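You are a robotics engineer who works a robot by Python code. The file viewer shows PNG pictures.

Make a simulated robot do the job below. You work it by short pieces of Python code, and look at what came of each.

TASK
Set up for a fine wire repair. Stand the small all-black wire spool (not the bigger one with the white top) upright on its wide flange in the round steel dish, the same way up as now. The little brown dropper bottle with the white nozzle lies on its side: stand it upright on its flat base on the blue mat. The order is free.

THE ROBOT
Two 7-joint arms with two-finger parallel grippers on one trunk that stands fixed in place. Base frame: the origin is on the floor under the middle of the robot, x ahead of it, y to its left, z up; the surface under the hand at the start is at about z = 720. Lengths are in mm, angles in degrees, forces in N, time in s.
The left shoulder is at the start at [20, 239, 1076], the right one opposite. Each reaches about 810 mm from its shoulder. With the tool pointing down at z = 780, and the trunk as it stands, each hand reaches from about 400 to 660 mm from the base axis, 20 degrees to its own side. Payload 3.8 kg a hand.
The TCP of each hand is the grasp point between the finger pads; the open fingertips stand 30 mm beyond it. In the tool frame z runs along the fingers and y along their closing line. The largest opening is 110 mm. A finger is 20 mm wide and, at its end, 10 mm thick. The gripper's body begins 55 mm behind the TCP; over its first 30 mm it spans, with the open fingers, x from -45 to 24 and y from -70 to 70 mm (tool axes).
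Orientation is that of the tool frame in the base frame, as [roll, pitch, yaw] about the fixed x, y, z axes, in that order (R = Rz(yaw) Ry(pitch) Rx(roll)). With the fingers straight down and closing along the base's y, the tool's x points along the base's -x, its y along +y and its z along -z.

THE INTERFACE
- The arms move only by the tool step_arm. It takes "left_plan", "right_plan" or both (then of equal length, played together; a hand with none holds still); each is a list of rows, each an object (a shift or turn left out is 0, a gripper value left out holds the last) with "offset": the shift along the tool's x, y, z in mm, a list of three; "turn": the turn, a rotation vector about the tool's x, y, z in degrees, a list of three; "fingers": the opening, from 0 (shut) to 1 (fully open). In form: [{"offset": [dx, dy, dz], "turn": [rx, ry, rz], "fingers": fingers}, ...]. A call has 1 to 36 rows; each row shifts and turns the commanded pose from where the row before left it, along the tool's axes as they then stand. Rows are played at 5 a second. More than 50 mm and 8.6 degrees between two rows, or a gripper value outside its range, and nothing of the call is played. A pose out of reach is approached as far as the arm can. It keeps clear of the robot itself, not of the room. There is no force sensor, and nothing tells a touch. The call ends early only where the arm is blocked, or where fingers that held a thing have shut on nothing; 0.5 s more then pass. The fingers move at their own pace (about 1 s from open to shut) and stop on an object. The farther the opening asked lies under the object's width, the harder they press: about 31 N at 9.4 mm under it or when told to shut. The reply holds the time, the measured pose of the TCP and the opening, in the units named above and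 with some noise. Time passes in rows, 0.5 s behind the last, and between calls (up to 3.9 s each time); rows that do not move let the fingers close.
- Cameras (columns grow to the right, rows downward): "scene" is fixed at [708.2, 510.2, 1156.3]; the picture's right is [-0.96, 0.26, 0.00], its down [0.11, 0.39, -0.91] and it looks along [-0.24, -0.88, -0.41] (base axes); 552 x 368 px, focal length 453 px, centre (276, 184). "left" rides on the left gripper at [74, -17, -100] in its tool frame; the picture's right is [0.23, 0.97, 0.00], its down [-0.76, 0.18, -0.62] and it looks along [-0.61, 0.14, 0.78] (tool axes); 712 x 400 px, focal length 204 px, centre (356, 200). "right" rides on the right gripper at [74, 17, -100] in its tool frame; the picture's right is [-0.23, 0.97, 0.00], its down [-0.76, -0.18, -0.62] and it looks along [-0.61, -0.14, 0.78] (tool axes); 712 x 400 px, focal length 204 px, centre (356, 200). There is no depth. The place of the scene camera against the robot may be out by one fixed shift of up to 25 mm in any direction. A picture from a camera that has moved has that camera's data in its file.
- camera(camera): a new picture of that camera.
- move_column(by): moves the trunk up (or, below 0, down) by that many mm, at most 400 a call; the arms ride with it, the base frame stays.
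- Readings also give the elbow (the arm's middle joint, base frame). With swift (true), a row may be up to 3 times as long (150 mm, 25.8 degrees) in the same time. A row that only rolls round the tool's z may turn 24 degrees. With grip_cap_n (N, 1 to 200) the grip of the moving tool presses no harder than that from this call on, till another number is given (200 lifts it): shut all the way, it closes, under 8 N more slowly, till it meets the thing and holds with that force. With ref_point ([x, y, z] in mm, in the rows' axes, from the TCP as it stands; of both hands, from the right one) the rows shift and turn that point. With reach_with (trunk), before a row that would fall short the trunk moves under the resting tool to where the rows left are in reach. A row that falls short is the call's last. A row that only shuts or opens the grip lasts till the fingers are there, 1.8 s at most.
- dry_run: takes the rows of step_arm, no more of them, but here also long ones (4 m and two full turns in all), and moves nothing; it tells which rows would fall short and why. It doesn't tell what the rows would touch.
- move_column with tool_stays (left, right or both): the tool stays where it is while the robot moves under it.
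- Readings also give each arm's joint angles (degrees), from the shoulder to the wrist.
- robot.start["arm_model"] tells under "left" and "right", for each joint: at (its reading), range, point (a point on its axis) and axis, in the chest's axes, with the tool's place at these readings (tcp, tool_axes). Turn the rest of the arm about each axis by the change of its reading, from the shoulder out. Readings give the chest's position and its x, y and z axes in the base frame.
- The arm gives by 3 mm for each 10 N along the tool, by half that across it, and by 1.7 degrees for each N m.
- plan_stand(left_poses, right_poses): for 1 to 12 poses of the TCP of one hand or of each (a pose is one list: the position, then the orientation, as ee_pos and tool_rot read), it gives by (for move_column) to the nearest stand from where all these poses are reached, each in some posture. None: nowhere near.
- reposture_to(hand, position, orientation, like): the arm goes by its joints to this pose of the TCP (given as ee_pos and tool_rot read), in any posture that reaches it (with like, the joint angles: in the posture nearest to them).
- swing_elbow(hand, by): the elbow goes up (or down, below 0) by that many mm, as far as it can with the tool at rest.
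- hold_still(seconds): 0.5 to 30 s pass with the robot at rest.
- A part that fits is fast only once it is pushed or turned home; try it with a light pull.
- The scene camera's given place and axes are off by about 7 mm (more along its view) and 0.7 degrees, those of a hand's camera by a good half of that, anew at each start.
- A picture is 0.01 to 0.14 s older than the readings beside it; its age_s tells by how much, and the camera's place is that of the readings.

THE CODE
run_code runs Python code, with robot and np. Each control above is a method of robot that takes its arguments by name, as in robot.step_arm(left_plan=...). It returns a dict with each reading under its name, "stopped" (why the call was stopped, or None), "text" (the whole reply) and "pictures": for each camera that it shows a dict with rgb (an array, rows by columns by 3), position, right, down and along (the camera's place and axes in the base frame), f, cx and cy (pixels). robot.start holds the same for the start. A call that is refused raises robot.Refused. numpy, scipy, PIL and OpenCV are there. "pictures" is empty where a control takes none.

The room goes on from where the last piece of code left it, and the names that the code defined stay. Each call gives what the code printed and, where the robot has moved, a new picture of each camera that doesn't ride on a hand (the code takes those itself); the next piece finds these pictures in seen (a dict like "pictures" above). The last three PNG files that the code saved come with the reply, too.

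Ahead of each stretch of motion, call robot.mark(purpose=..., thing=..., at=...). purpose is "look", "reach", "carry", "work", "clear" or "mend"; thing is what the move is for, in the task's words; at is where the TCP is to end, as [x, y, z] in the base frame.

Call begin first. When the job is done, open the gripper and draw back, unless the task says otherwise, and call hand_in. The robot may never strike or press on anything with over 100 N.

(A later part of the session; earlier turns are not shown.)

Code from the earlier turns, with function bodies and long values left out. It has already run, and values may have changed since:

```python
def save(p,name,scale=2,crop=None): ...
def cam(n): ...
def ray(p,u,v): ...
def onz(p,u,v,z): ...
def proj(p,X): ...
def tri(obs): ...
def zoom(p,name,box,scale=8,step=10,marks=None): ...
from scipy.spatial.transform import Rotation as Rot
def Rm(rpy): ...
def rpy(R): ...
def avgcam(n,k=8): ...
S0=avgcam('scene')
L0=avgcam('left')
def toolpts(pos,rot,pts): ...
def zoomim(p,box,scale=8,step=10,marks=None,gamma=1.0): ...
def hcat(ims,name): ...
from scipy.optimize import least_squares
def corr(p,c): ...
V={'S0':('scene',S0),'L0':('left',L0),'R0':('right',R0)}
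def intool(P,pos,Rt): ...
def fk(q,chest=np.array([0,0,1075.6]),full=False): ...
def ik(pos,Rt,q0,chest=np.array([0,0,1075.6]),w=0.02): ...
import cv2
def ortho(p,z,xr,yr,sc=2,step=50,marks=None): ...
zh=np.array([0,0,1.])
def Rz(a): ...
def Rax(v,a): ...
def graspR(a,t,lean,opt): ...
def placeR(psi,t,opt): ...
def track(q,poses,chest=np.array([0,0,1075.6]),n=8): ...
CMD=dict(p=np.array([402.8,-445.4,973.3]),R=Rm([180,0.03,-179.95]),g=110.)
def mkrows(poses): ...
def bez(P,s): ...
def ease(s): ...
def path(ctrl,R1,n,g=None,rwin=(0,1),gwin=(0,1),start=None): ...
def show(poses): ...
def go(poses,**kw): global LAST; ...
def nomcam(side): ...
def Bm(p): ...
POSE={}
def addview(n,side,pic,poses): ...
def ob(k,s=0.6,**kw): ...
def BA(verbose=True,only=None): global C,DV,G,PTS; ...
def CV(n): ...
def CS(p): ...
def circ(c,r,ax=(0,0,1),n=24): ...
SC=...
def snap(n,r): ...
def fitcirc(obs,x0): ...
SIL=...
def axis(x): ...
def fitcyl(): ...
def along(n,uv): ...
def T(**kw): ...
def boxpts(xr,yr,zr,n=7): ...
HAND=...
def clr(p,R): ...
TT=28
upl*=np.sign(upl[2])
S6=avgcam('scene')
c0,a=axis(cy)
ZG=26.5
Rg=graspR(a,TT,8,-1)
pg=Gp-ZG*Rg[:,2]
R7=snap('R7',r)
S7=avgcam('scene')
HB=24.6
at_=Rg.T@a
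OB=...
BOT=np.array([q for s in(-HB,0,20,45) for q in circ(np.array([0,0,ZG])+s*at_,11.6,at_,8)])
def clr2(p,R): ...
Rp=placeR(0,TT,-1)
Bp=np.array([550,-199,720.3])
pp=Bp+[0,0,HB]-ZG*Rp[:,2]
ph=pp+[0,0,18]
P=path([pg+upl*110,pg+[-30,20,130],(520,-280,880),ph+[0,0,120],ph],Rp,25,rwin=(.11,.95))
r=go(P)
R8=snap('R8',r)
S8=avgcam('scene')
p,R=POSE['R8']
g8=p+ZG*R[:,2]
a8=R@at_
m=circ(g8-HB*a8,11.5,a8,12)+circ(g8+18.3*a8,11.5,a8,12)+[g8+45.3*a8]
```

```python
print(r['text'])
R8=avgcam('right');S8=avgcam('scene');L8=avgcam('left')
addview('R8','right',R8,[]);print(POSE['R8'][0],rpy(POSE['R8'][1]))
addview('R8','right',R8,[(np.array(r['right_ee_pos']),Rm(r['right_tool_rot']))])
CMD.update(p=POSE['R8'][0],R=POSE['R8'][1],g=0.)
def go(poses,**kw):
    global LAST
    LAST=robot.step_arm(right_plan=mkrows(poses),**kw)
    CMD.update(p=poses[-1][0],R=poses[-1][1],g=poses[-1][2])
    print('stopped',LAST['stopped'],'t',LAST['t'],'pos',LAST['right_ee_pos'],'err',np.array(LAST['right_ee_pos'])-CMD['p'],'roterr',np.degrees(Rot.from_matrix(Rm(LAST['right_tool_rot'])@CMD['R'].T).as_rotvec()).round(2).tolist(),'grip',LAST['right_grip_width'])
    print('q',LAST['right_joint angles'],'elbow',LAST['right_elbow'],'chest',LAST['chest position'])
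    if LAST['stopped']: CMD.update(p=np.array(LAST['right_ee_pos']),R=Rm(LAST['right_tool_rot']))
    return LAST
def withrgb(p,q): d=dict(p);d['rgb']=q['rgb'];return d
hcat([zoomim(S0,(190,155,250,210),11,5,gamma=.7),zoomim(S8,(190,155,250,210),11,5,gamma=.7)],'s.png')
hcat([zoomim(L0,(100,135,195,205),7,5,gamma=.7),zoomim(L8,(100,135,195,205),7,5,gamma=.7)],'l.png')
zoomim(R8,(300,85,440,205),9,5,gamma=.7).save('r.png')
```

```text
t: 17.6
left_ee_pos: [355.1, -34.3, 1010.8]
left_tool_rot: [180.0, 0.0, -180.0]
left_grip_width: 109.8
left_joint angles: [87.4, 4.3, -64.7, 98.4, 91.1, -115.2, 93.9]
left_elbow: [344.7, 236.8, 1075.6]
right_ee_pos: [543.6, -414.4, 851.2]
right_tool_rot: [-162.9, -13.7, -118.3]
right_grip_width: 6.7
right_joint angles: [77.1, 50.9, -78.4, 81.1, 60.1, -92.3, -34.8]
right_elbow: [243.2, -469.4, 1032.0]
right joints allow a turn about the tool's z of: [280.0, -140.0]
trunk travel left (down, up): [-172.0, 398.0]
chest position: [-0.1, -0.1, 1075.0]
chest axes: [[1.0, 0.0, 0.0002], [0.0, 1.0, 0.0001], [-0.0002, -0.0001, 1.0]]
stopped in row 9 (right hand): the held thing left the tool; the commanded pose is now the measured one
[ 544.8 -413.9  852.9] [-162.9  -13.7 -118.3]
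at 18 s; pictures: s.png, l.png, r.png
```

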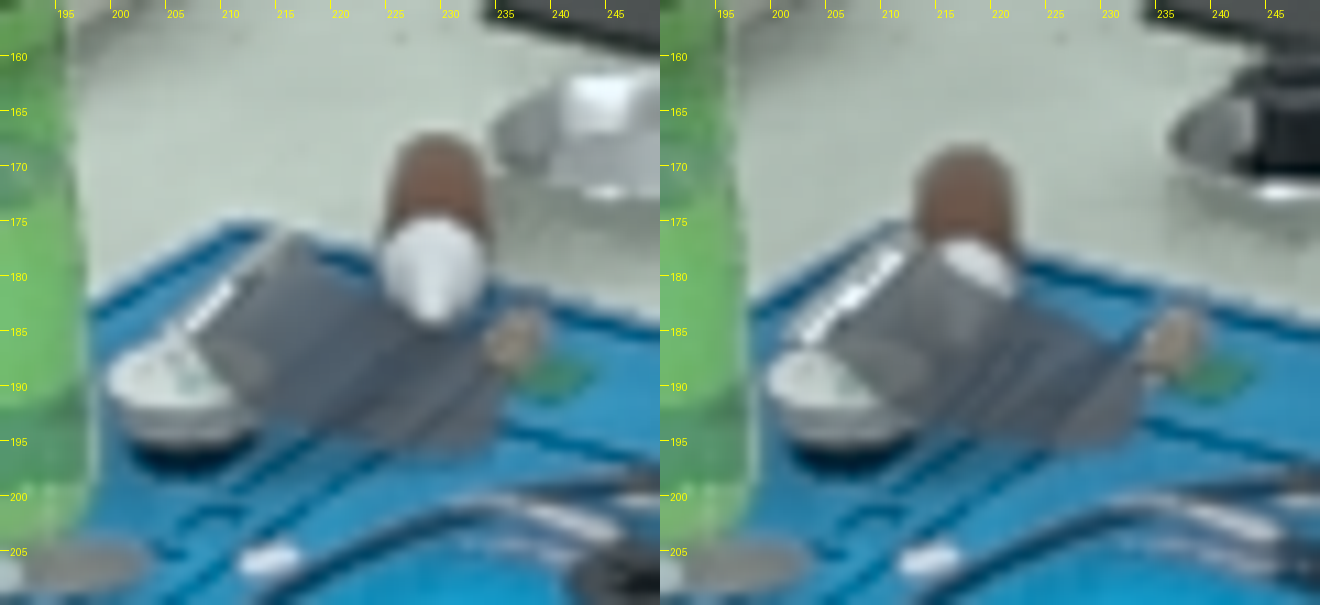

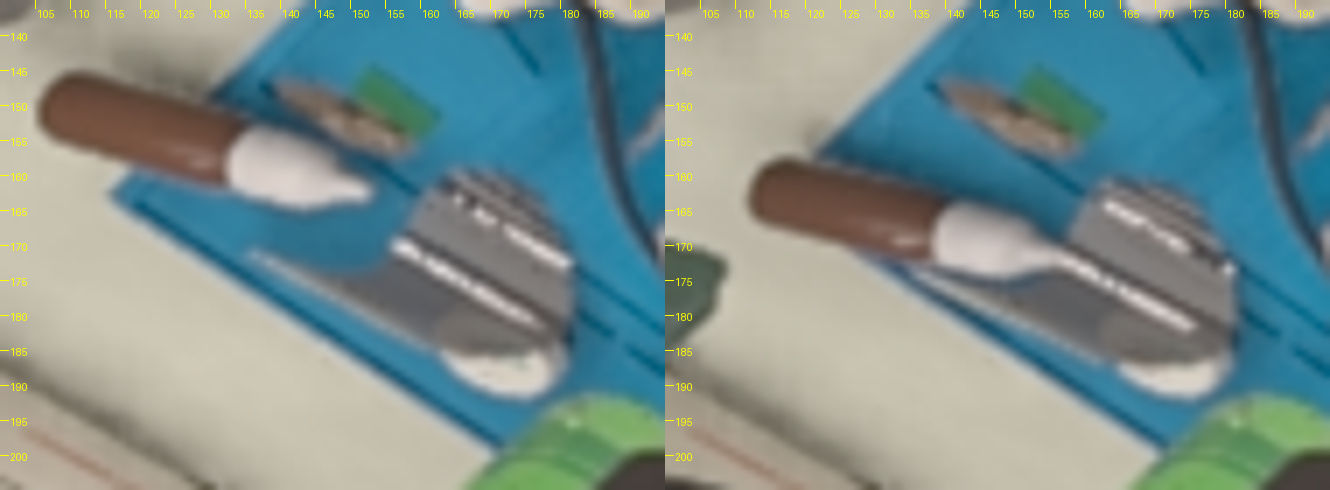

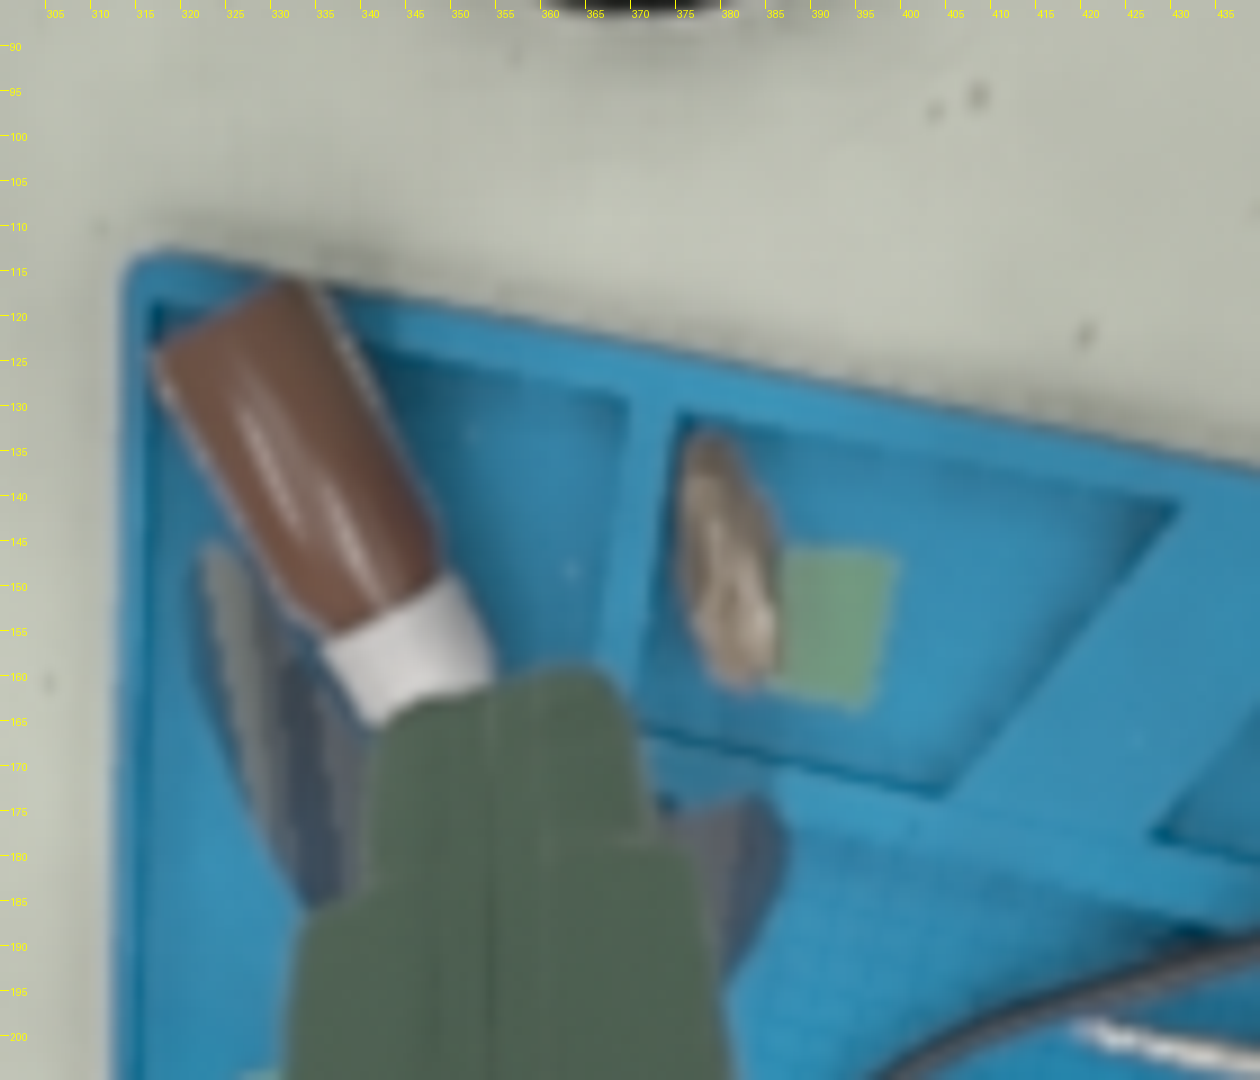

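```python
ob('matfar',1,R8=(315,113.5));ob('matnear',1.2,R8=(618,175.5));ob('speck1',R8=(408.7,95.5));ob('speck2',R8=(420.7,122.3));ob('cA',R8=(431.5,141));ob('chip1',R8=(400,146.7));ob('chip2',R8=(396.3,164))
ob('speck1',R7=(444.7,151.3));ob('speck2',R7=(453.5,190.3));ob('matfar',1,R7=(303.5,141))
ob('cin',.7,R8=(316.7,118.3),R6=(315,146.8),R7=(305.3,148),R1=(132.5,163.3),R2=(91,184))
BA(only=('matfar','matnear','speck1','speck2','tip','cA','cin','chip1'))
SIL0=SIL
SIL={'R8':[(317,127),(324,139.5),(331,152),(336,117.5),(342,129.5),(348.3,142)],'L0':[(118,157.5),(136,162),(118,168.5),(135,172.5)],'S0':[(213,174),(222.5,174)]}
tip2,e=T(L0=(156.5,171.7),S0=(217.7,184.5));print(tip2,e)
def fitcyl(tip,tw=1.5,rad=None):
    def f(x):
        c,a=axis(x);r=[]
        for n,uvs in SIL.items():
            p=CV(n)
            for uv in uvs:
                o,d=ray(p,*uv);m=np.cross(d,a);m/=np.linalg.norm(m)
                r.append((abs((o-c)@m)-x[4])*p['f']/((c-o)@p['along']))
        e=tip-c;r+=list((e-a*(e@a))/tw)
        return np.array(r)
    s=least_squares(f,[592,735,79,-3,11.5]);print(s.x,s.fun);return s.x
cy=fitcyl(tip2);c0,a=axis(cy)
sb=along('R8',(324.5,119.7));print(sb,along('R8',(343,152.8)),(tip2-c0)@a,c0+sb*a)
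m=circ(c0+sb*a,11.4,a,16)+circ(c0+(sb+43)*a,10.3,a,16)+[c0+(sb+70)*a]
hcat([zoomim(withrgb(CV('S0'),S8),(190,155,250,210),10,5,gamma=.7,marks=m),zoomim(withrgb(CV('L0'),L8),(100,135,195,205),8,5,gamma=.7,marks=m)],'s.png')
hcat([ortho(CV(n),z,(550,660),(-515,-365),3,10) for n,z in(('R8',735),('R0',735),('R7',735))],'o.png')
zoomim(CV('R8'),(300,85,440,205),8,5,gamma=.7,marks=m).save('r.png')
```

```text
cost 32.064623116561364 175
[[-14.63, -1.7, -8.99, -0.5, 0.42, -0.08], [0.87, 0.9, -6.76, -0.21, 0.41, -0.03], [-1.61, -0.95, -3.91, -0.06, 0.09, 0.03]] [  9.6  29.6  23.4 -63.   24.6  44.7]
cA [ 506.1 -398.8  724.2] sd [0.4 0.5 1. ] [('R1', [-0.1, 0.2]), ('R2', [0.0, -0.4]), ('R6', [-0.3, 0.2]), ('R8', [-0.1, 0.1])]
chip1 [ 538.7 -411.3  721.1] sd [0.5 0.7 1.1] [('R1', [-0.2, 0.1]), ('R2', [0.1, -0.3]), ('L0', [-0.2, -0.4]), ('R0', [-0.1, -0.2]), ('R8', [-0.4, 0.6])]
cin [ 603.8 -496.6  723.1] sd [0.7 0.8 1.1] [('R8', [0.4, -0.2]), ('R6', [-0.2, 0.1]), ('R7', [-0.2, 0.0]), ('R1', [0.2, -0.1]), ('R2', [-0.1, 0.0])]
matfar [ 602.3 -502.5  723.4] sd [0.6 0.8 0.9] [('S0', [0.4, -0.1]), ('L0', [-0.1, -0.0]), ('R0', [-0.5, 0.7]), ('R1', [0.3, 0.3]), ('R2', [0.2, 0.0]), ('R6', [0.7, -0.5]), ('R8', [-0.1, -0.3]), ('R7', [0.2, -0.4])]
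matnear [ 389.6 -285.1  723.1] sd [0.6 0.8 0.9] [('S0', [-0.1, 0.5]), ('L0', [-0.9, 0.1]), ('R0', [0.7, 0.3]), ('R3', [0.2, -0.2]), ('R6', [0.2, -0.3]), ('R8', [0.1, 0.3])]
speck1 [ 503.1 -451.4  718.3] sd [0.4 0.5 0.9] [('R1', [-0.1, -0.3]), ('R0', [-0.3, 0.1]), ('L0', [0.3, 0.3]), ('R2', [0.4, 1.0]), ('R6', [-0.0, -0.0]), ('R8', [0.2, -0.2]), ('R7', [0.2, -0.1])]
speck2 [ 506.4 -421.6  718.2] sd [0.4 0.5 0.8] [('R1', [-0.0, -0.1]), ('L0', [0.2, 0.1]), ('R3', [-0.1, 0.2]), ('R2', [-0.1, -0.1]), ('R6', [-0.1, 0.1]), ('R8', [-0.0, -0.2]), ('R7', [-0.1, 0.1])]
tip [ 574.4 -414.4  734.3] sd [0.5 0.6 1. ] [('S0', [-0.5, 1.1]), ('L0', [-0.2, -0.2]), ('R0', [-0.4, -0.4]), ('R1', [0.1, 0.1]), ('R2', [-0.3, 0.3]), ('R6', [0.3, 0.2])]
[ 599.3 -415.8  734.8] [array([-0.4,  0.4]), array([0.3, 0.4])]
[593.2 737.7  80.7  -4.   11.8] [ 0.1  0.2  0.3  0.5  0.2 -0.1 -0.4 -0.4 -0.4 -0.4 -0.1 -0.4 -0.2  0.
 -0.1]
-31.23681573642232 11.00095540503293 39.76436257571474 [ 588.1 -485.8  739.9]
at 18 s; pictures: s.png, o.png, r.png
```

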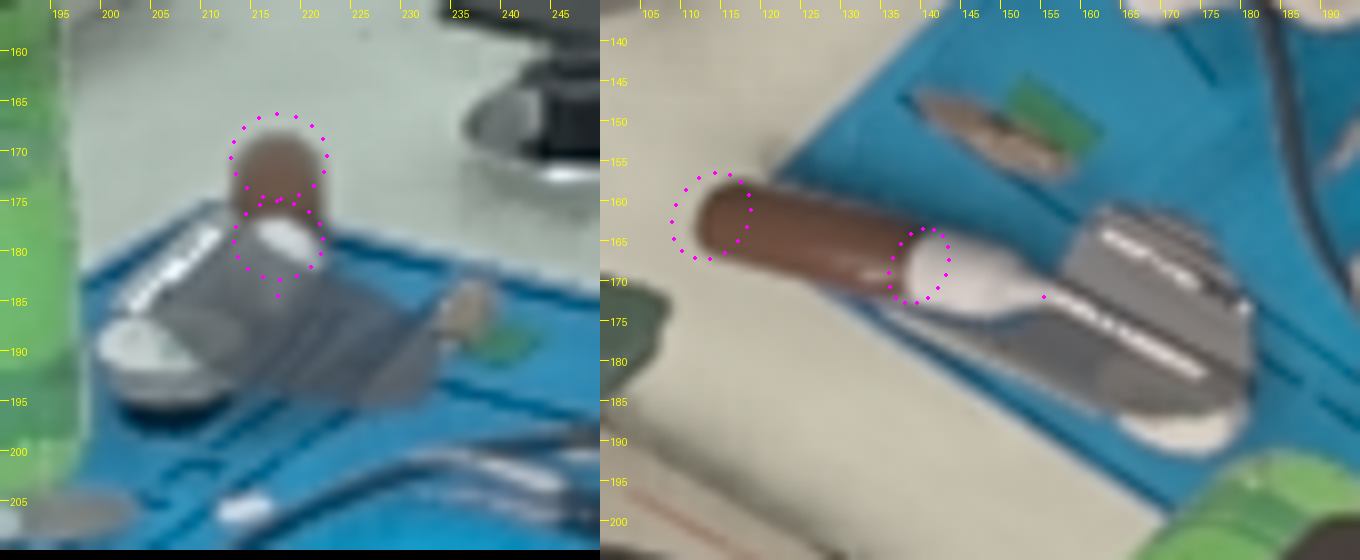

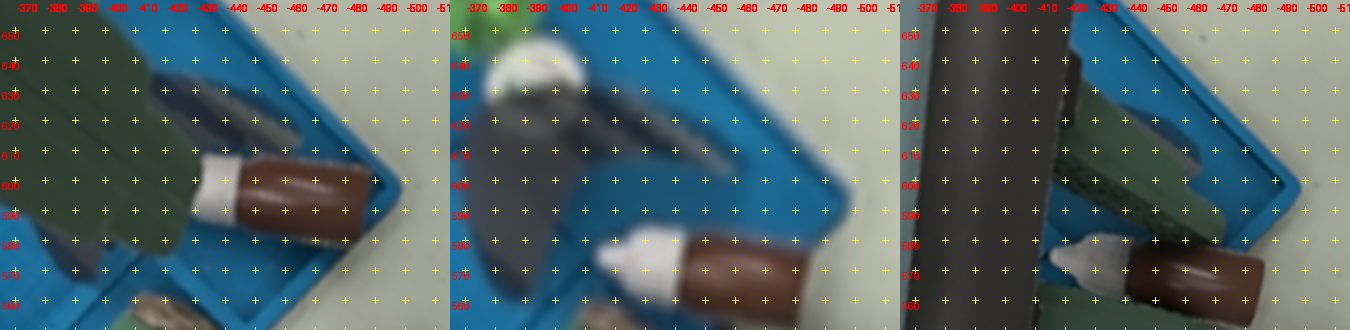

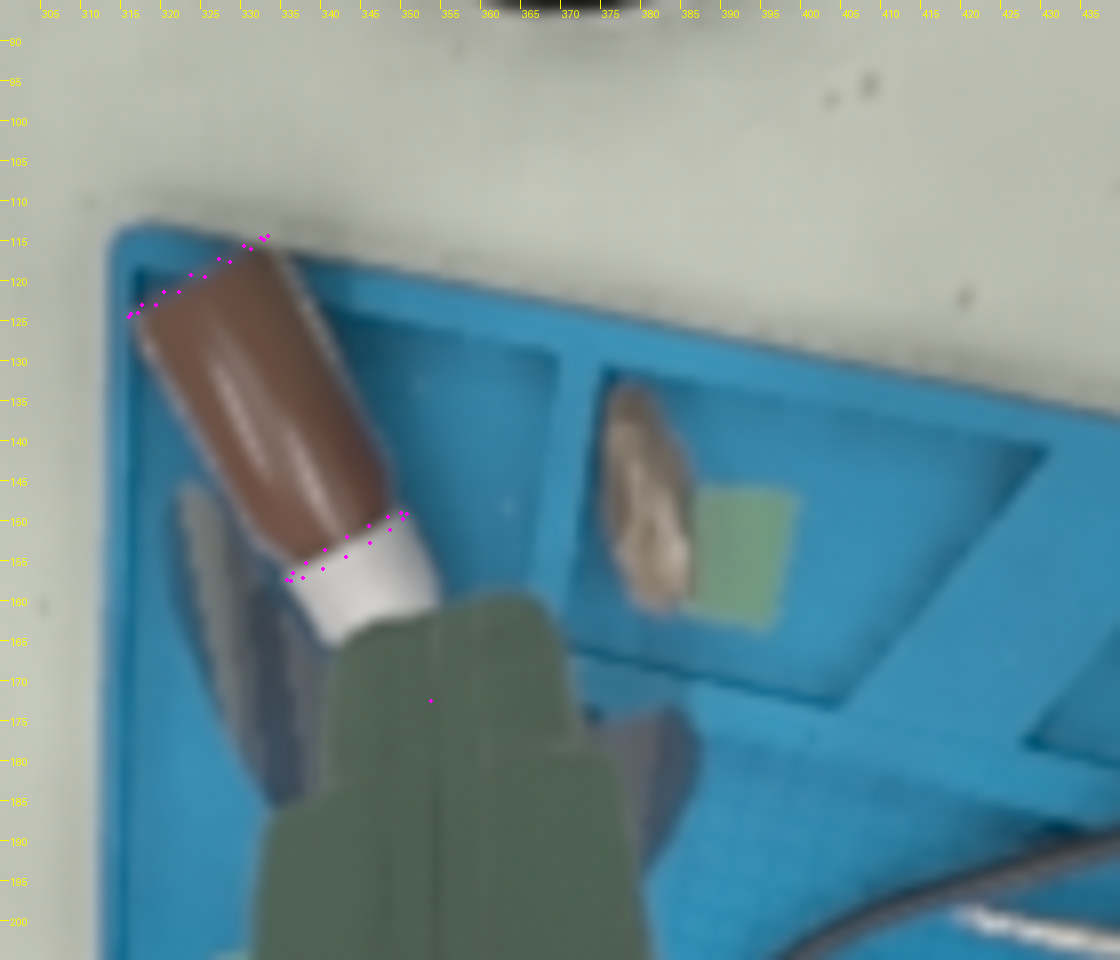

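```python
def fitb(SILx,ENDS,TIPS_,x0):
    # x: x,z at y=-455,yaw,pitch,r,sbase
    def f(x):
        c,a=axis(x);r=[]
        for n,uvs in SILx.items():
            p=CV(n)
            for uv in uvs:
                o,d=ray(p,*uv);m=np.cross(d,a);m/=np.linalg.norm(m)
                r.append((abs((o-c)@m)-x[4])*p['f']/((c-o)@p['along'])/.6)
        for n,uv,s_,rad in ENDS:
            p=CV(n);Q=np.array([proj(p,X) for X in circ(c+(x[5]+s_)*a,rad,a,90)])
            ax2=proj(p,c+(x[5]+s_-1)*a)-proj(p,c+(x[5]+s_)*a);ax2/=np.linalg.norm(ax2)
            r.append(((Q@ax2).max()-np.array(uv)@ax2)/.4)
        for n,uv in TIPS_: r+=list((proj(CV(n),c+(x[5]+x[6])*a)-uv)/.9)
        r.append((x[4]-11.6)/.2);r.append((x[6]-70)/1)
        return np.array(r)
    s=least_squares(f,x0);print(s.x,'sd',np.sqrt(np.diag(np.linalg.inv(s.jac.T@s.jac))),'\n',s.fun);return s.x
old=fitb(SIL0,[('S0',(229.8,167.1),0,11.2),('L0',(105.3,150.7),0,11.2),('R1',(93.5,126),0,11.2),('R2',(26.3,144),0,11.2),('R6',(355.5,140.8),0,11.2),('R0',(356,188.3),0,11.2),('S0',(229.5,174.8),43,10.3)],
 [('S0',(229.5,183.5)),('L0',(152.6,162.2)),('R0',(390.3,187)),('R1',(200.5,149.7)),('R2',(168,170.3)),('R6',(368.8,219))],[566,736,79,-2,11.6,-28.5,70])
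new=fitb(SIL,[('S0',(217.7,168.2),0,11.2),('L0',(112,163.3),0,11.2),('R8',(324.5,119.5),0,11.2),('S0',(217.7,176.7),43,10.3),('L0',(138,168.5),43,10.3)],
 [('S0',(217.7,185.5)),('L0',(157,171.7))],[593,734,80,-4,11.6,-30,70])
for x in(old,new):
    c_,a_=axis(x);print([c_+(x[5]+s)*a_ for s in(0,14,25,43,70)])
zoomim(CV('R4'),(295,110,425,250),6,10,gamma=.6,marks=circ([510.1,-509.5,732.1],34.5)).save('a.png')
zoomim(R7,(285,125,425,250),9,10,gamma=.5).save('b.png')
hcat([zoomim(S6,(195,160,250,205),12,5,gamma=.6),zoomim(S7,(195,160,250,205),12,5,gamma=.6)],'c.png')
```

```text
[566.5 735.9  79.7  -1.6  11.6 -28.2  69.5] sd [0.2 0.3 0.5 0.6 0.1 0.3 0.4] 
 [-1.   0.6  1.7 -1.3  0.5  1.1 -2.1  0.6  3.5 -0.1  0.9 -1.4  0.1 -1.6
 -0.5  0.4  0.2 -0.3 -1.1 -0.4 -0.1 -0.9 -0.4 -0.5  0.4 -1.2  0.3 -1.6
 -0.1  0.6 -0.   0.4  0.1  0.2  0.7 -0.1  0.1 -0.3  0.1 -0.3 -0.3  0.5
 -0.2 -0.3 -0.4 -0.5  0.2 -0.3  0.1 -0.1  0.9  0.3  0.2 -0.5]
[595.1 734.2  81.5  -2.4  11.7 -30.8  70. ] sd [0.5 0.6 1.1 1.2 0.2 0.5 0.9] 
 [ 0.4  0.5  0.7  1.2  0.7  0.3 -1.5 -1.4  0.5  0.2 -1.5  0.8 -0.2  1.4
 -1.1  0.6  0.2 -0.5  0.3 -0.2  0.4  0.6 -0. ]
[array([ 561.4, -482.7,  736.7]), array([ 563.9, -469. ,  736.3]), array([ 565.9, -458.1,  736. ]), array([ 569.1, -440.4,  735.5]), array([ 573.9, -413.9,  734.7])]
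[array([ 590.5, -485.5,  735.5]), array([ 592.6, -471.6,  734.9]), array([ 594.2, -460.8,  734.4]), array([ 596.9, -443. ,  733.7]), array([ 600.9, -416.3,  732.5])]
at 18 s; pictures: a.png, b.png, c.png
```

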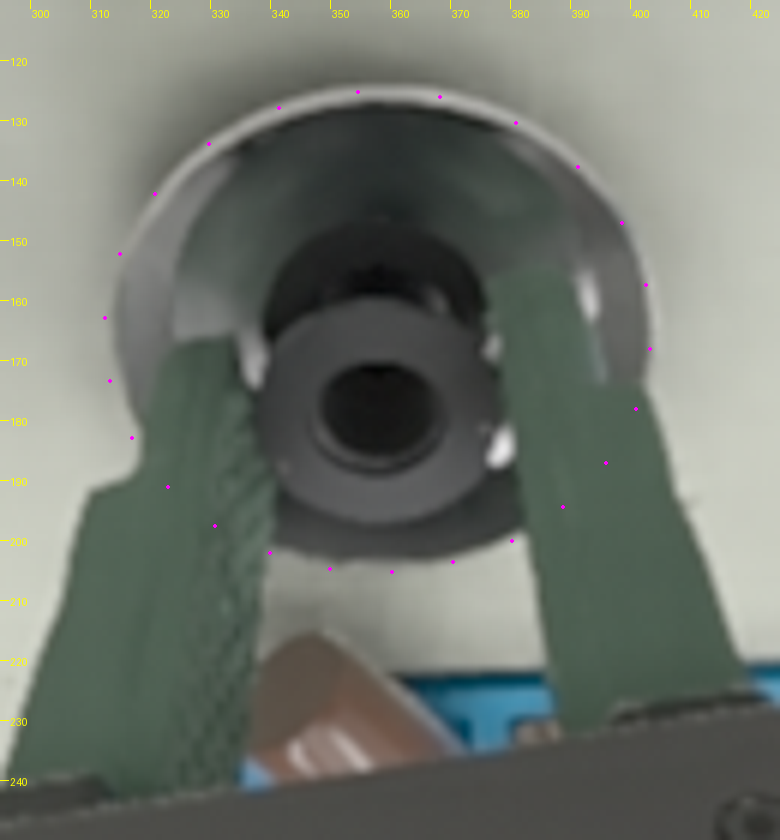

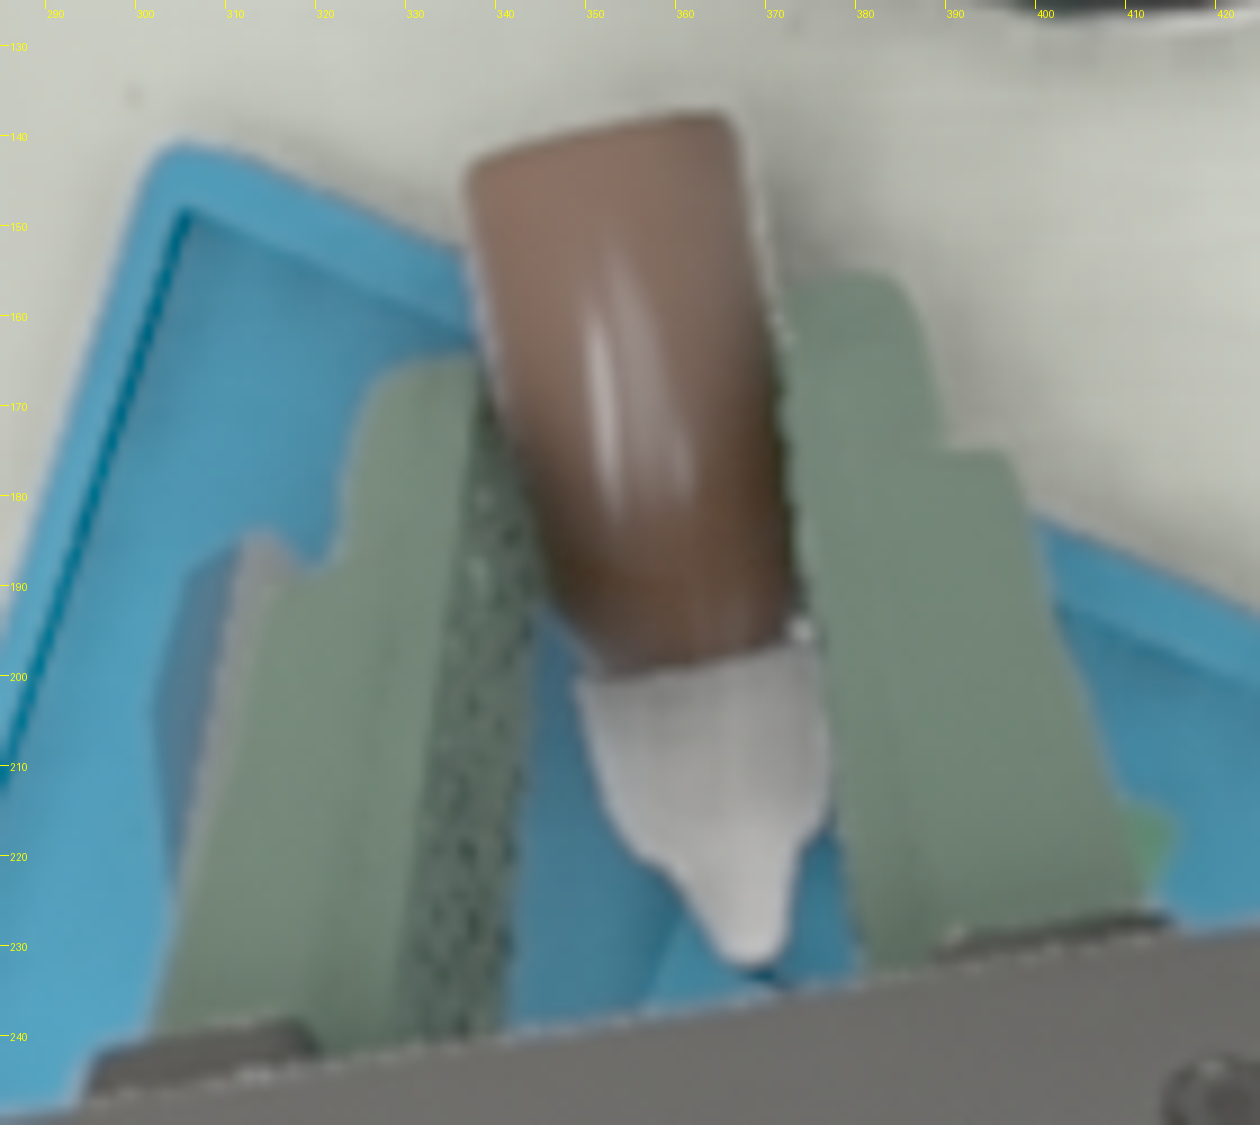

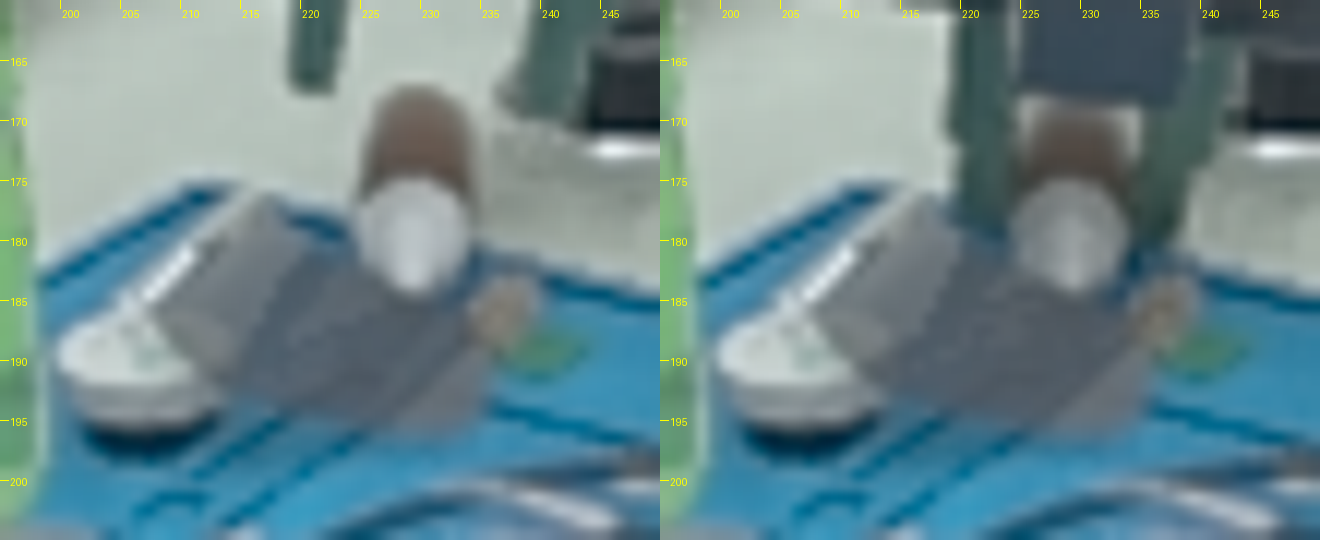

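```python
c0,a=axis(new);sb=new[5];B0=c0+sb*a;nn=np.cross(a,zh);nn/=np.linalg.norm(nn)
def sn(X): return np.array([(X-B0)@a,(X-B0)@nn,X[2]])
X,e=T(S0=(215,175.7),R7=(313.5,184));print('old film end',X,e)
X,e=T(S0=(212.3,175.7),R8=(323.5,145.3));print('film end',X,e,sn(X))
TT=15;HB=13.;ZG=21.7
Gp=B0+HB*a
for lean in(0,2,4):
    Rg=graspR(a,TT,lean,-1);pg=Gp-ZG*Rg[:,2];print(lean,pg,clr(pg,Rg),clr(pg+[0,0,30],Rg))
Rg=graspR(a,TT,2,-1);pg=Gp-ZG*Rg[:,2]
for x in(-9.6,9.6):
    for y in(-25,-15,15,25):
        X=pg+Rg@[x,y,30];print(x,y,sn(X),'inside rims',round((X[:2]-[603.8,-496.6])@[.715,.70],1),round((X[:2]-[603.8,-496.6])@[-.70,.715],1))
# table edge, drawer handles
print('edge',[onz(CV('R1'),u,v,724) for u,v in[(457,2),(499,125),(547,257)]])
print('rim inner',[onz(CV('R1'),u,v,724) for u,v in[(443,2),(490,125)]])
print('handle ends',T(S0=(336.5,230),L0=(161,1)),T(S0=(309,259),L0=(207.5,52)))
q8=np.array(r['right_joint angles'])
for psi in(-10,-20,-30,-40):
    Rp=placeR(psi,TT,-1);Bp=np.array([540,-198,720.3]);pp=Bp+[0,0,HB]-ZG*Rp[:,2]
    print(psi,clr2(pp,Rp),track(q8,[(pg,Rg),(pp+[0,0,80],Rp),(pp,Rp)])[::2])
```

```text
old film end [ 600.1 -464.6  737.9] [array([-0.7, -0.3]), array([ 2.3, -0.1])]
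film end [ 606.9 -464.1  739.3] [array([-0.9, -0.5]), array([ 1.9, -0.6])] [ 23.3  13.1 739.3]
0 [ 593.4 -466.2  755.6] {'body': 21, 'motor': 14, 'neck': 29, 'wrist': 19, 'cam': 126} {'body': 28, 'motor': 18, 'neck': 35, 'wrist': 40, 'cam': 133}
2 [ 592.7 -466.1  755.6] {'body': 22, 'motor': 17, 'neck': 33, 'wrist': 23, 'cam': 128} {'body': 29, 'motor': 20, 'neck': 39, 'wrist': 44, 'cam': 135}
4 [ 592.  -466.   755.6] {'body': 23, 'motor': 20, 'neck': 36, 'wrist': 28, 'cam': 131} {'body': 30, 'motor': 23, 'neck': 42, 'wrist': 47, 'cam': 137}
-9.6 -25 [ 20.1  25.4 725. ] inside rims 29.3 8.9
-9.6 -15 [ 20.1  15.4 724.7] inside rims 23.3 16.9
-9.6 15 [ 20.1 -14.6 723.6] inside rims 5.1 40.8
-9.6 25 [ 20.1 -24.6 723.3] inside rims -0.9 48.7
9.6 -25 [  1.6  25.2 730.8] inside rims 14.6 -2.0
9.6 -15 [  1.6  15.2 730.4] inside rims 8.6 6.0
9.6 15 [  1.6 -14.8 729.4] inside rims -9.6 29.9
9.6 25 [  1.6 -24.8 729. ] inside rims -15.6 37.8
edge [array([ 452.5, -220.5,  724. ]), array([ 524. , -149.4,  724. ]), array([698.8,  29.6, 724. ])]
rim inner [array([ 453.6, -229.6,  724. ]), array([ 524.9, -157.4,  724. ])]
handle ends (array([ 307.7, -414.8,  577.7]), [array([-2. , -1.4]), array([ 2.5, -2.2])]) (array([ 386.2, -383. ,  520. ]), [array([-0.2, -0.1]), array([ 0.2, -0.2])])
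-10 {'glue': 38, 'iron': 264, 'iron2': 313, 'film': 160, 'dish': 235, 'table': 3, 'green': 222} [(array([ 74.2,  29.8, -81.1,  28.9,  64.6, -79.3, -79. ]), np.float64(0.013244818476219935), np.float64(21.28255460807225)), (array([ 22.7,  32. , -55.9, 102.2, -37.4, -63.6,  83.7]), np.float64(0.0007123031139399519), np.float64(0.0))]
-20 {'glue': 51, 'iron': 277, 'iron2': 326, 'film': 158, 'dish': 250, 'table': 5, 'green': 235} [(array([ 74.2,  29.8, -81.1,  28.9,  64.6, -79.3, -79. ]), np.float64(0.013244818476219935), np.float64(21.28255460807225)), (array([ 29.1,  28.6, -63.4,  98.5, -36.7, -77.8,  89.2]), np.float64(0.00054308195295948), np.float64(0.0))]
-30 {'glue': 66, 'iron': 291, 'iron2': 341, 'film': 157, 'dish': 261, 'table': 18, 'green': 245} [(array([ 74.2,  29.8, -81.1,  28.9,  64.6, -79.3, -79. ]), np.float64(0.013244818476219935), np.float64(21.28255460807225)), (array([ 34.2,  23.8, -68.2,  93.1, -34.7, -89.7,  93.5]), np.float64(0.00046304503479813647), np.float64(0.0))]
-40 {'glue': 82, 'iron': 305, 'iron2': 349, 'film': 156, 'dish': 259, 'table': 30, 'green': 253} [(array([ 74.2,  29.8, -81.1,  28.9,  64.6, -79.3, -79. ]), np.float64(0.013244818476219935), np.float64(21.28255460807225)), (array([ 38.4,  18.5, -70.9,  86. , -31.8, -99.3,  97.6]), np.float64(0.0004466114509475948), np.float64(0.0))]
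at 18 s; pictures: none, as the robot has not moved
```

```python
Rg=graspR(a,TT,3,-1);pg=Gp-ZG*Rg[:,2]
P=path([(570,-450,845),pg+[-2,0,65],pg+[-1.2,0,27]],Rg,8,g=31,gwin=(0,.25),rwin=(0,.9))
show(P);show(P+[(pg,Rg,31)])
print([min(clr(p,R).values()) for p,R,g in P])
robot.mark(purpose='mend',thing='little brown dropper bottle',at=pg.round(1).tolist())
r=go(P)
R9=snap('R9',r);S9=avgcam('scene')
fp=[pg+Rg@[x,y,z] for x in(-9.6,9.6) for y in(-25.5,-15.5,15.5,25.5) for z in(30,15)]
mb=[B0+s*a+k*11.6*nn for s in range(0,40,6) for k in(-1,1)]+[B0+70*a]
zoomim(CV('R9'),(300,115,430,240),9,10,gamma=.6,marks=mb+fp).save('r2.png')
p,R=POSE['R9']
zoomim(CS(S9),(160,70,280,205),8,10,gamma=.7,marks=[p+R@[x,y,30] for x in(-9.6,9.6) for y in(-25.5,-15.5,15.5,25.5)]).save('s.png')
```

```text
rows 8 max mm 20.708054617607814 max deg 4.45753351890193
every row is in reach
rows 9 max mm 27.026653510932512 max deg 4.45753351890193
every row is in reach
[62, 56, 48, 40, 31, 26, 23, 22]
stopped None t 19.7 pos [590.0, -466.5, 782.1] err [-1.1 -0.5 -0.5] roterr [-0.08, 0.05, 0.11] grip 31.1
q [75.6, 34.4, -80.1, 38.2, 63.3, -82.9, -75.4] elbow [292.6, -397.0, 1011.8] chest [0.1, 0.0, 1075.0]
at 20 s; pictures: scene, r2.png, s.png
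```

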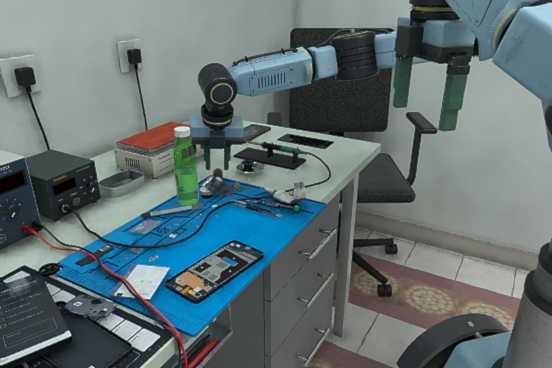

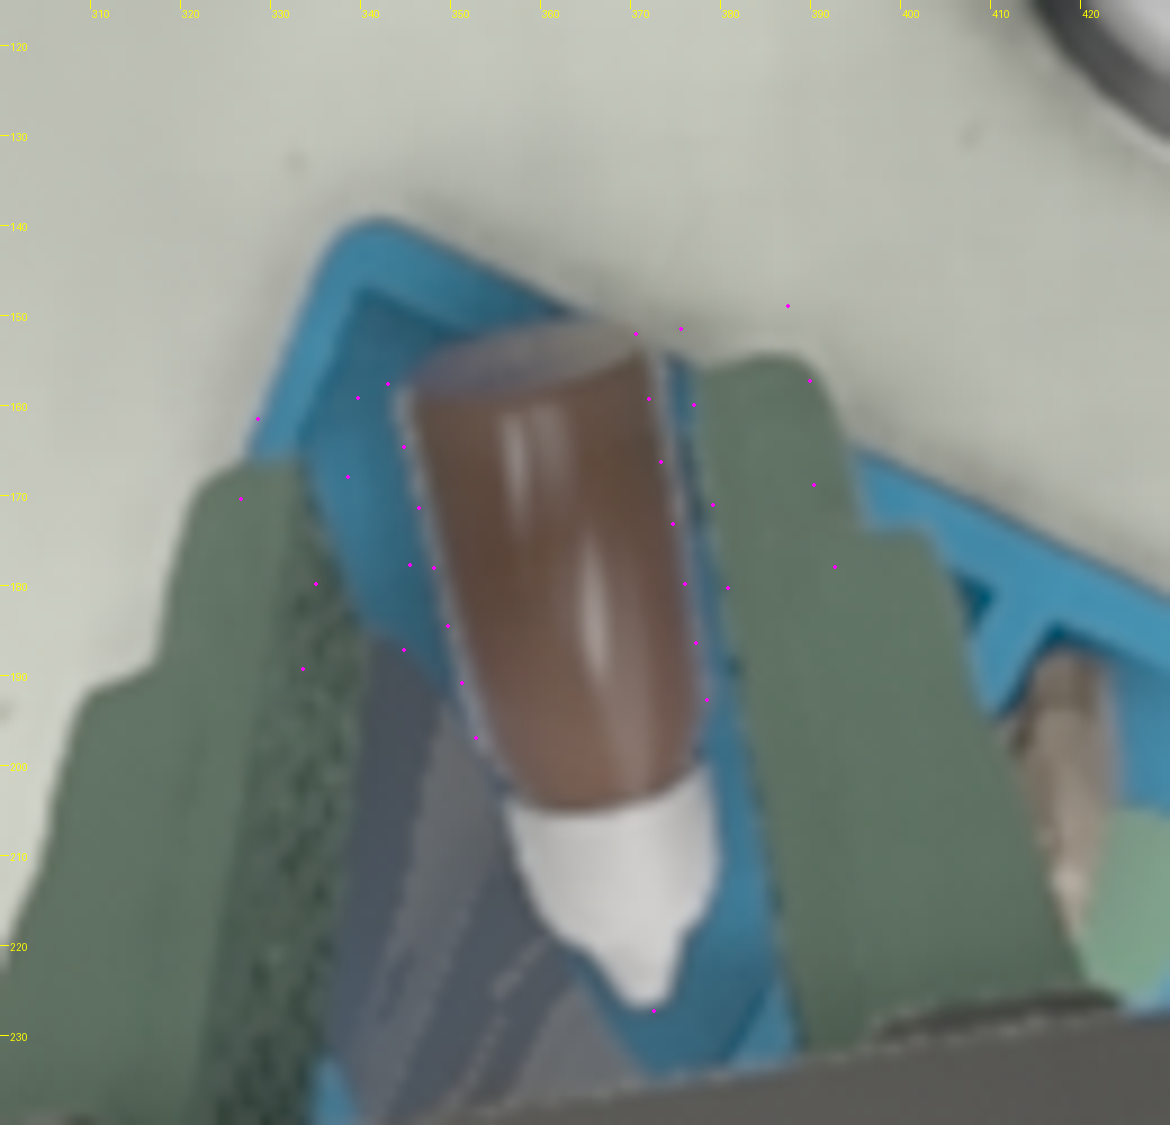

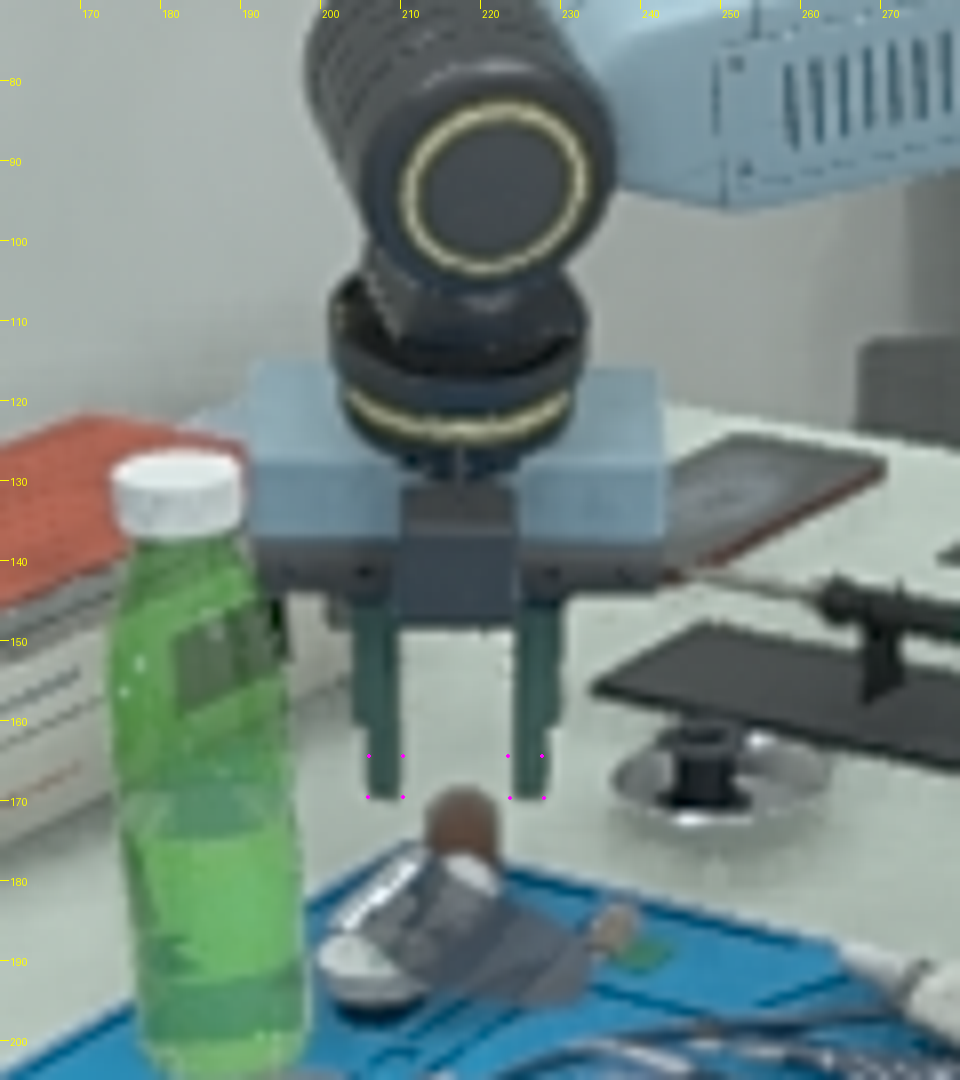

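```python
for k in('speck1','speck2','cA'):print(k,proj(CV('R9'),PTS[k]))
def darkest(pic,uv,w=4):
    g=cv2.GaussianBlur(pic['rgb'].mean(2),(0,0),.8);u,v=int(uv[0]),int(uv[1]);s=g[v-w:v+w+1,u-w:u+w+1];d=np.clip(np.median(s)-s,0,None)**2
    yy,xx=np.mgrid[v-w:v+w+1,u-w:u+w+1];return ((xx*d).sum()/d.sum()+.5,(yy*d).sum()/d.sum()+.5)
for k in('speck1','speck2'):
    uv=darkest(R9,proj(CV('R9'),PTS[k]));print(uv);ob(k,R9=uv)
ob('cin',.7,R9=(339.7,146.5));ob('matfar',1,R9=(340,138.7))
ob('speck3',.7,R9=(332.7,132.7),R8=(311,110.3),R7=(299.8,135.5),R6=(310,136))
p,R=POSE['R9'];SC+=[(p+R@[-9.6,-20.5,30],(208,169.8)),(p+R@[-9.6,20.5,30],(226.2,169.9))]
BA(only=('matfar','speck1','speck2','speck3','cA','cin'))
SIL['R9']=[(343.9,161),(347.6,178),(352.3,196),(373.4,156),(376.2,173),(378.7,191)]
new=fitb(SIL,[('S0',(217.7,168.2),0,11.2),('L0',(112,163.3),0,11.2),('R8',(324.5,119.5),0,11.2),('S0',(217.7,176.7),43,10.3),('L0',(138,168.5),43,10.3),('R9',(357,151.5),0,11.6)],
 [('S0',(217.7,185.5)),('L0',(157,171.7)),('R9',(371.4,226))],new)
c0,a=axis(new);sb=new[5];B0=c0+sb*a;nn=np.cross(a,zh);nn/=np.linalg.norm(nn)
print([B0+s*a for s in(0,14,25,43,70)])
print('film',[(sn(X),e) for X,e in[T(S0=(212.6,175.7),R8=(323.5,145.3),R9=(340,185))]])
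zoomim(CV('R9'),(330,135,400,235),11,5,gamma=.8,marks=circ(B0,12,a,16)+circ(B0+38*a,12,a,16)).save('r2.png')
```

```text
speck1 [469.3 154.4]
speck2 [471.3 187.3]
cA [478.7 212. ]
(np.float64(469.4121693961102), np.float64(155.42711625381324))
(np.float64(471.11844368053323), np.float64(188.66917334985112))
cost 34.10881780605983 192
[[-14.56, -1.5, -8.89, -0.48, 0.42, -0.08], [0.86, 0.9, -6.8, -0.22, 0.41, -0.03], [-1.64, -0.96, -3.96, -0.07, 0.11, 0.01]] [  9.6  29.6  23.4 -63.1  24.6  44.7]
cA [ 506.1 -398.7  724.4] sd [0.4 0.5 0.9] [('R1', [-0.1, 0.2]), ('R2', [0.0, -0.5]), ('R6', [-0.3, 0.2]), ('R8', [-0.2, 0.1])]
cin [ 603.8 -496.4  723.3] sd [0.5 0.6 1. ] [('R8', [0.4, -0.2]), ('R6', [-0.3, 0.1]), ('R7', [-0.2, 0.0]), ('R1', [0.2, -0.1]), ('R2', [-0.1, 0.1]), ('R9', [0.1, -0.1])]
matfar [ 602.1 -502.2  723.6] sd [0.5 0.7 0.8] [('S0', [0.5, -0.0]), ('L0', [-0.1, -0.0]), ('R0', [-0.5, 0.6]), ('R1', [0.3, 0.2]), ('R2', [0.2, -0.1]), ('R6', [0.9, -0.5]), ('R8', [-0.1, -0.4]), ('R7', [0.4, -0.4]), ('R9', [-1.0, 0.5])]
speck1 [ 503.1 -451.2  718.5] sd [0.4 0.5 0.8] [('R1', [-0.2, -0.3]), ('R0', [-0.2, 0.2]), ('L0', [0.3, 0.3]), ('R2', [0.3, 1.0]), ('R6', [-0.0, -0.0]), ('R8', [0.2, -0.2]), ('R7', [0.2, -0.1]), ('R9', [-0.0, -0.1])]
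speck2 [ 506.4 -421.4  718.4] sd [0.4 0.4 0.8] [('R1', [0.0, -0.1]), ('L0', [0.2, 0.2]), ('R3', [-0.0, 0.3]), ('R2', [-0.1, -0.1]), ('R6', [-0.1, 0.1]), ('R8', [-0.0, -0.1]), ('R7', [-0.0, 0.2]), ('R9', [0.2, -0.5])]
speck3 [ 606.4 -509.1  718.7] sd [1.  0.8 2.3] [('R9', [0.0, 0.0]), ('R8', [0.3, -0.2]), ('R7', [-0.2, 0.1]), ('R6', [-0.0, -0.0])]
[595.  733.9  80.1  -4.4  11.9 -31.4  69.6] sd [0.2 0.4 0.6 0.9 0.1 0.2 0.7] 
 [ 0.6  0.7  0.7  0.5  0.2 -0.1 -1.8 -1.7  0.5  0.4 -1.3  0.3  0.2  0.5
 -0.4  1.1  1.1  0.4  0.5  2.7 -0.2 -0.2 -0.2 -1.1 -0.9  0.9 -0.1  0.2
  0.3  0.2  1.3 -0.4]
[array([ 589.6, -485.9,  736.3]), array([ 592. , -472.1,  735.2]), array([ 593.9, -461.3,  734.4]), array([ 597. , -443.6,  733. ]), array([ 601.7, -417.1,  730.9])]
film [(array([ 22.9,  15.3, 738.7]), [array([-2.1, -0.4]), array([ 0.3, -1.1]), array([4.8, 0.4])])]
at 20 s; pictures: r2.png
```

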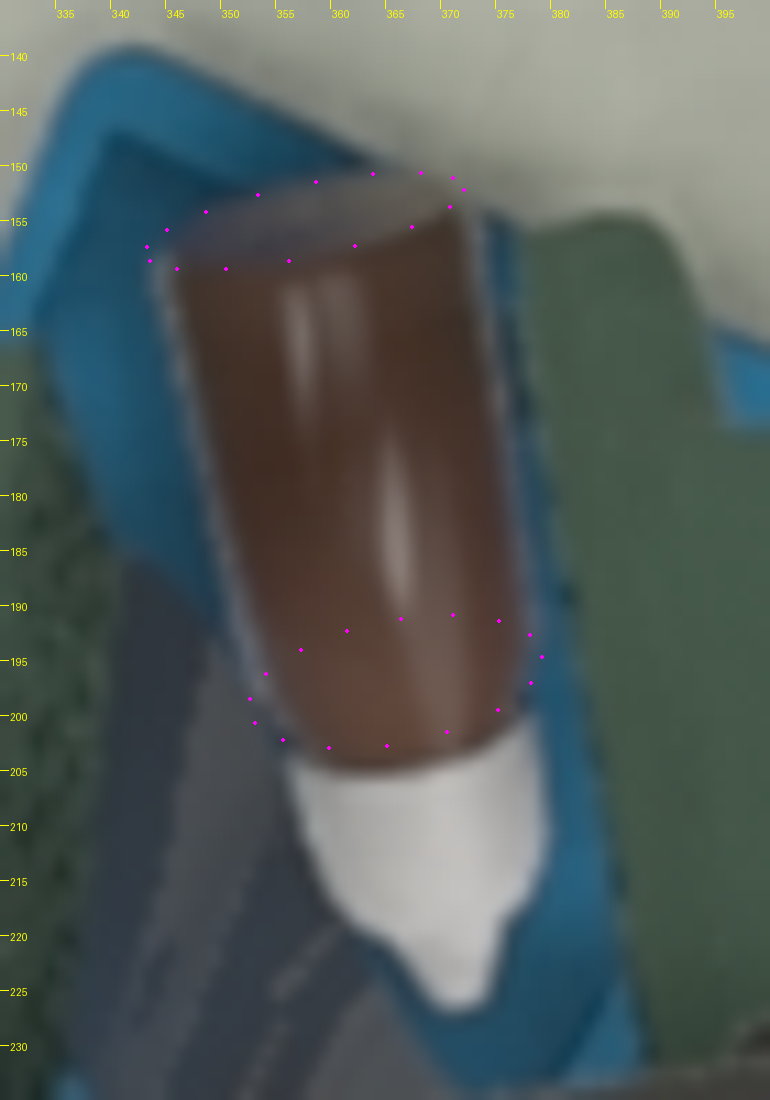

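```python
new[3]=-4.8;new[2]=79.9;c0,a=axis(new);B0=c0+new[5]*a
TT=14;HB=13.;ZG=21.0
Gp=B0+HB*a;Rg=graspR(a,TT,2.5,-1);pg=Gp-ZG*Rg[:,2]
true9=POSE['R9'][0]+Bm(V['R9'][1])@DV['R9'][:3];print('offset',true9-CMD['p'],DV['R9'].round(2).tolist())
print(pg,clr(pg,Rg),[ (pg+Rg@[-9.6,y,30])[2].round(1) for y in(-25,-15,15,25)])
robot.mark(purpose='mend',thing='little brown dropper bottle',at=pg.round(1).tolist())
pc=pg+[.3,.5,0]
P=path([pc+[-.6,0,14],pc],Rg,6,rwin=(0,.5))
P+=[(pc,Rg,31),(pc,Rg,0),(pc,Rg,0)]
r=go(P,grip_cap_n=20)
R10=snap('R10',r);S10=avgcam('scene')
mb=[B0+s*a+k*12*nn for s in range(0,40,6) for k in(-1,1)]+[B0+70*a]
zoomim(CV('R10'),(290,115,440,250),8,10,gamma=.6,marks=mb+[PTS['cin'],PTS['speck3']]).save('r2.png')
hcat([zoomim(S9,(170,120,250,205),8,10,gamma=.7),zoomim(S10,(170,120,250,205),8,10,gamma=.7)],'s.png')
```

```text
offset [-0.2 -0.9 -0.5] [-0.08, -0.4, -0.11, 0.03, 0.0, -0.04]
[ 592.1 -466.3  755.3] {'body': 21, 'motor': 16, 'neck': 31, 'wrist': 20, 'cam': 126} [np.float64(724.9), np.float64(724.5), np.float64(723.1), np.float64(722.7)]
stopped None t 22.1 pos [591.2, -464.8, 756.2] err [-1.2  1.   0.9] roterr [-0.09, 0.14, 0.1] grip 23.4
q [74.0, 29.4, -80.1, 29.1, 62.4, -80.3, -76.9] elbow [305.3, -372.7, 997.7] chest [-0.2, 0.3, 1075.0]
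at 22 s; pictures: scene, r2.png, s.png
```

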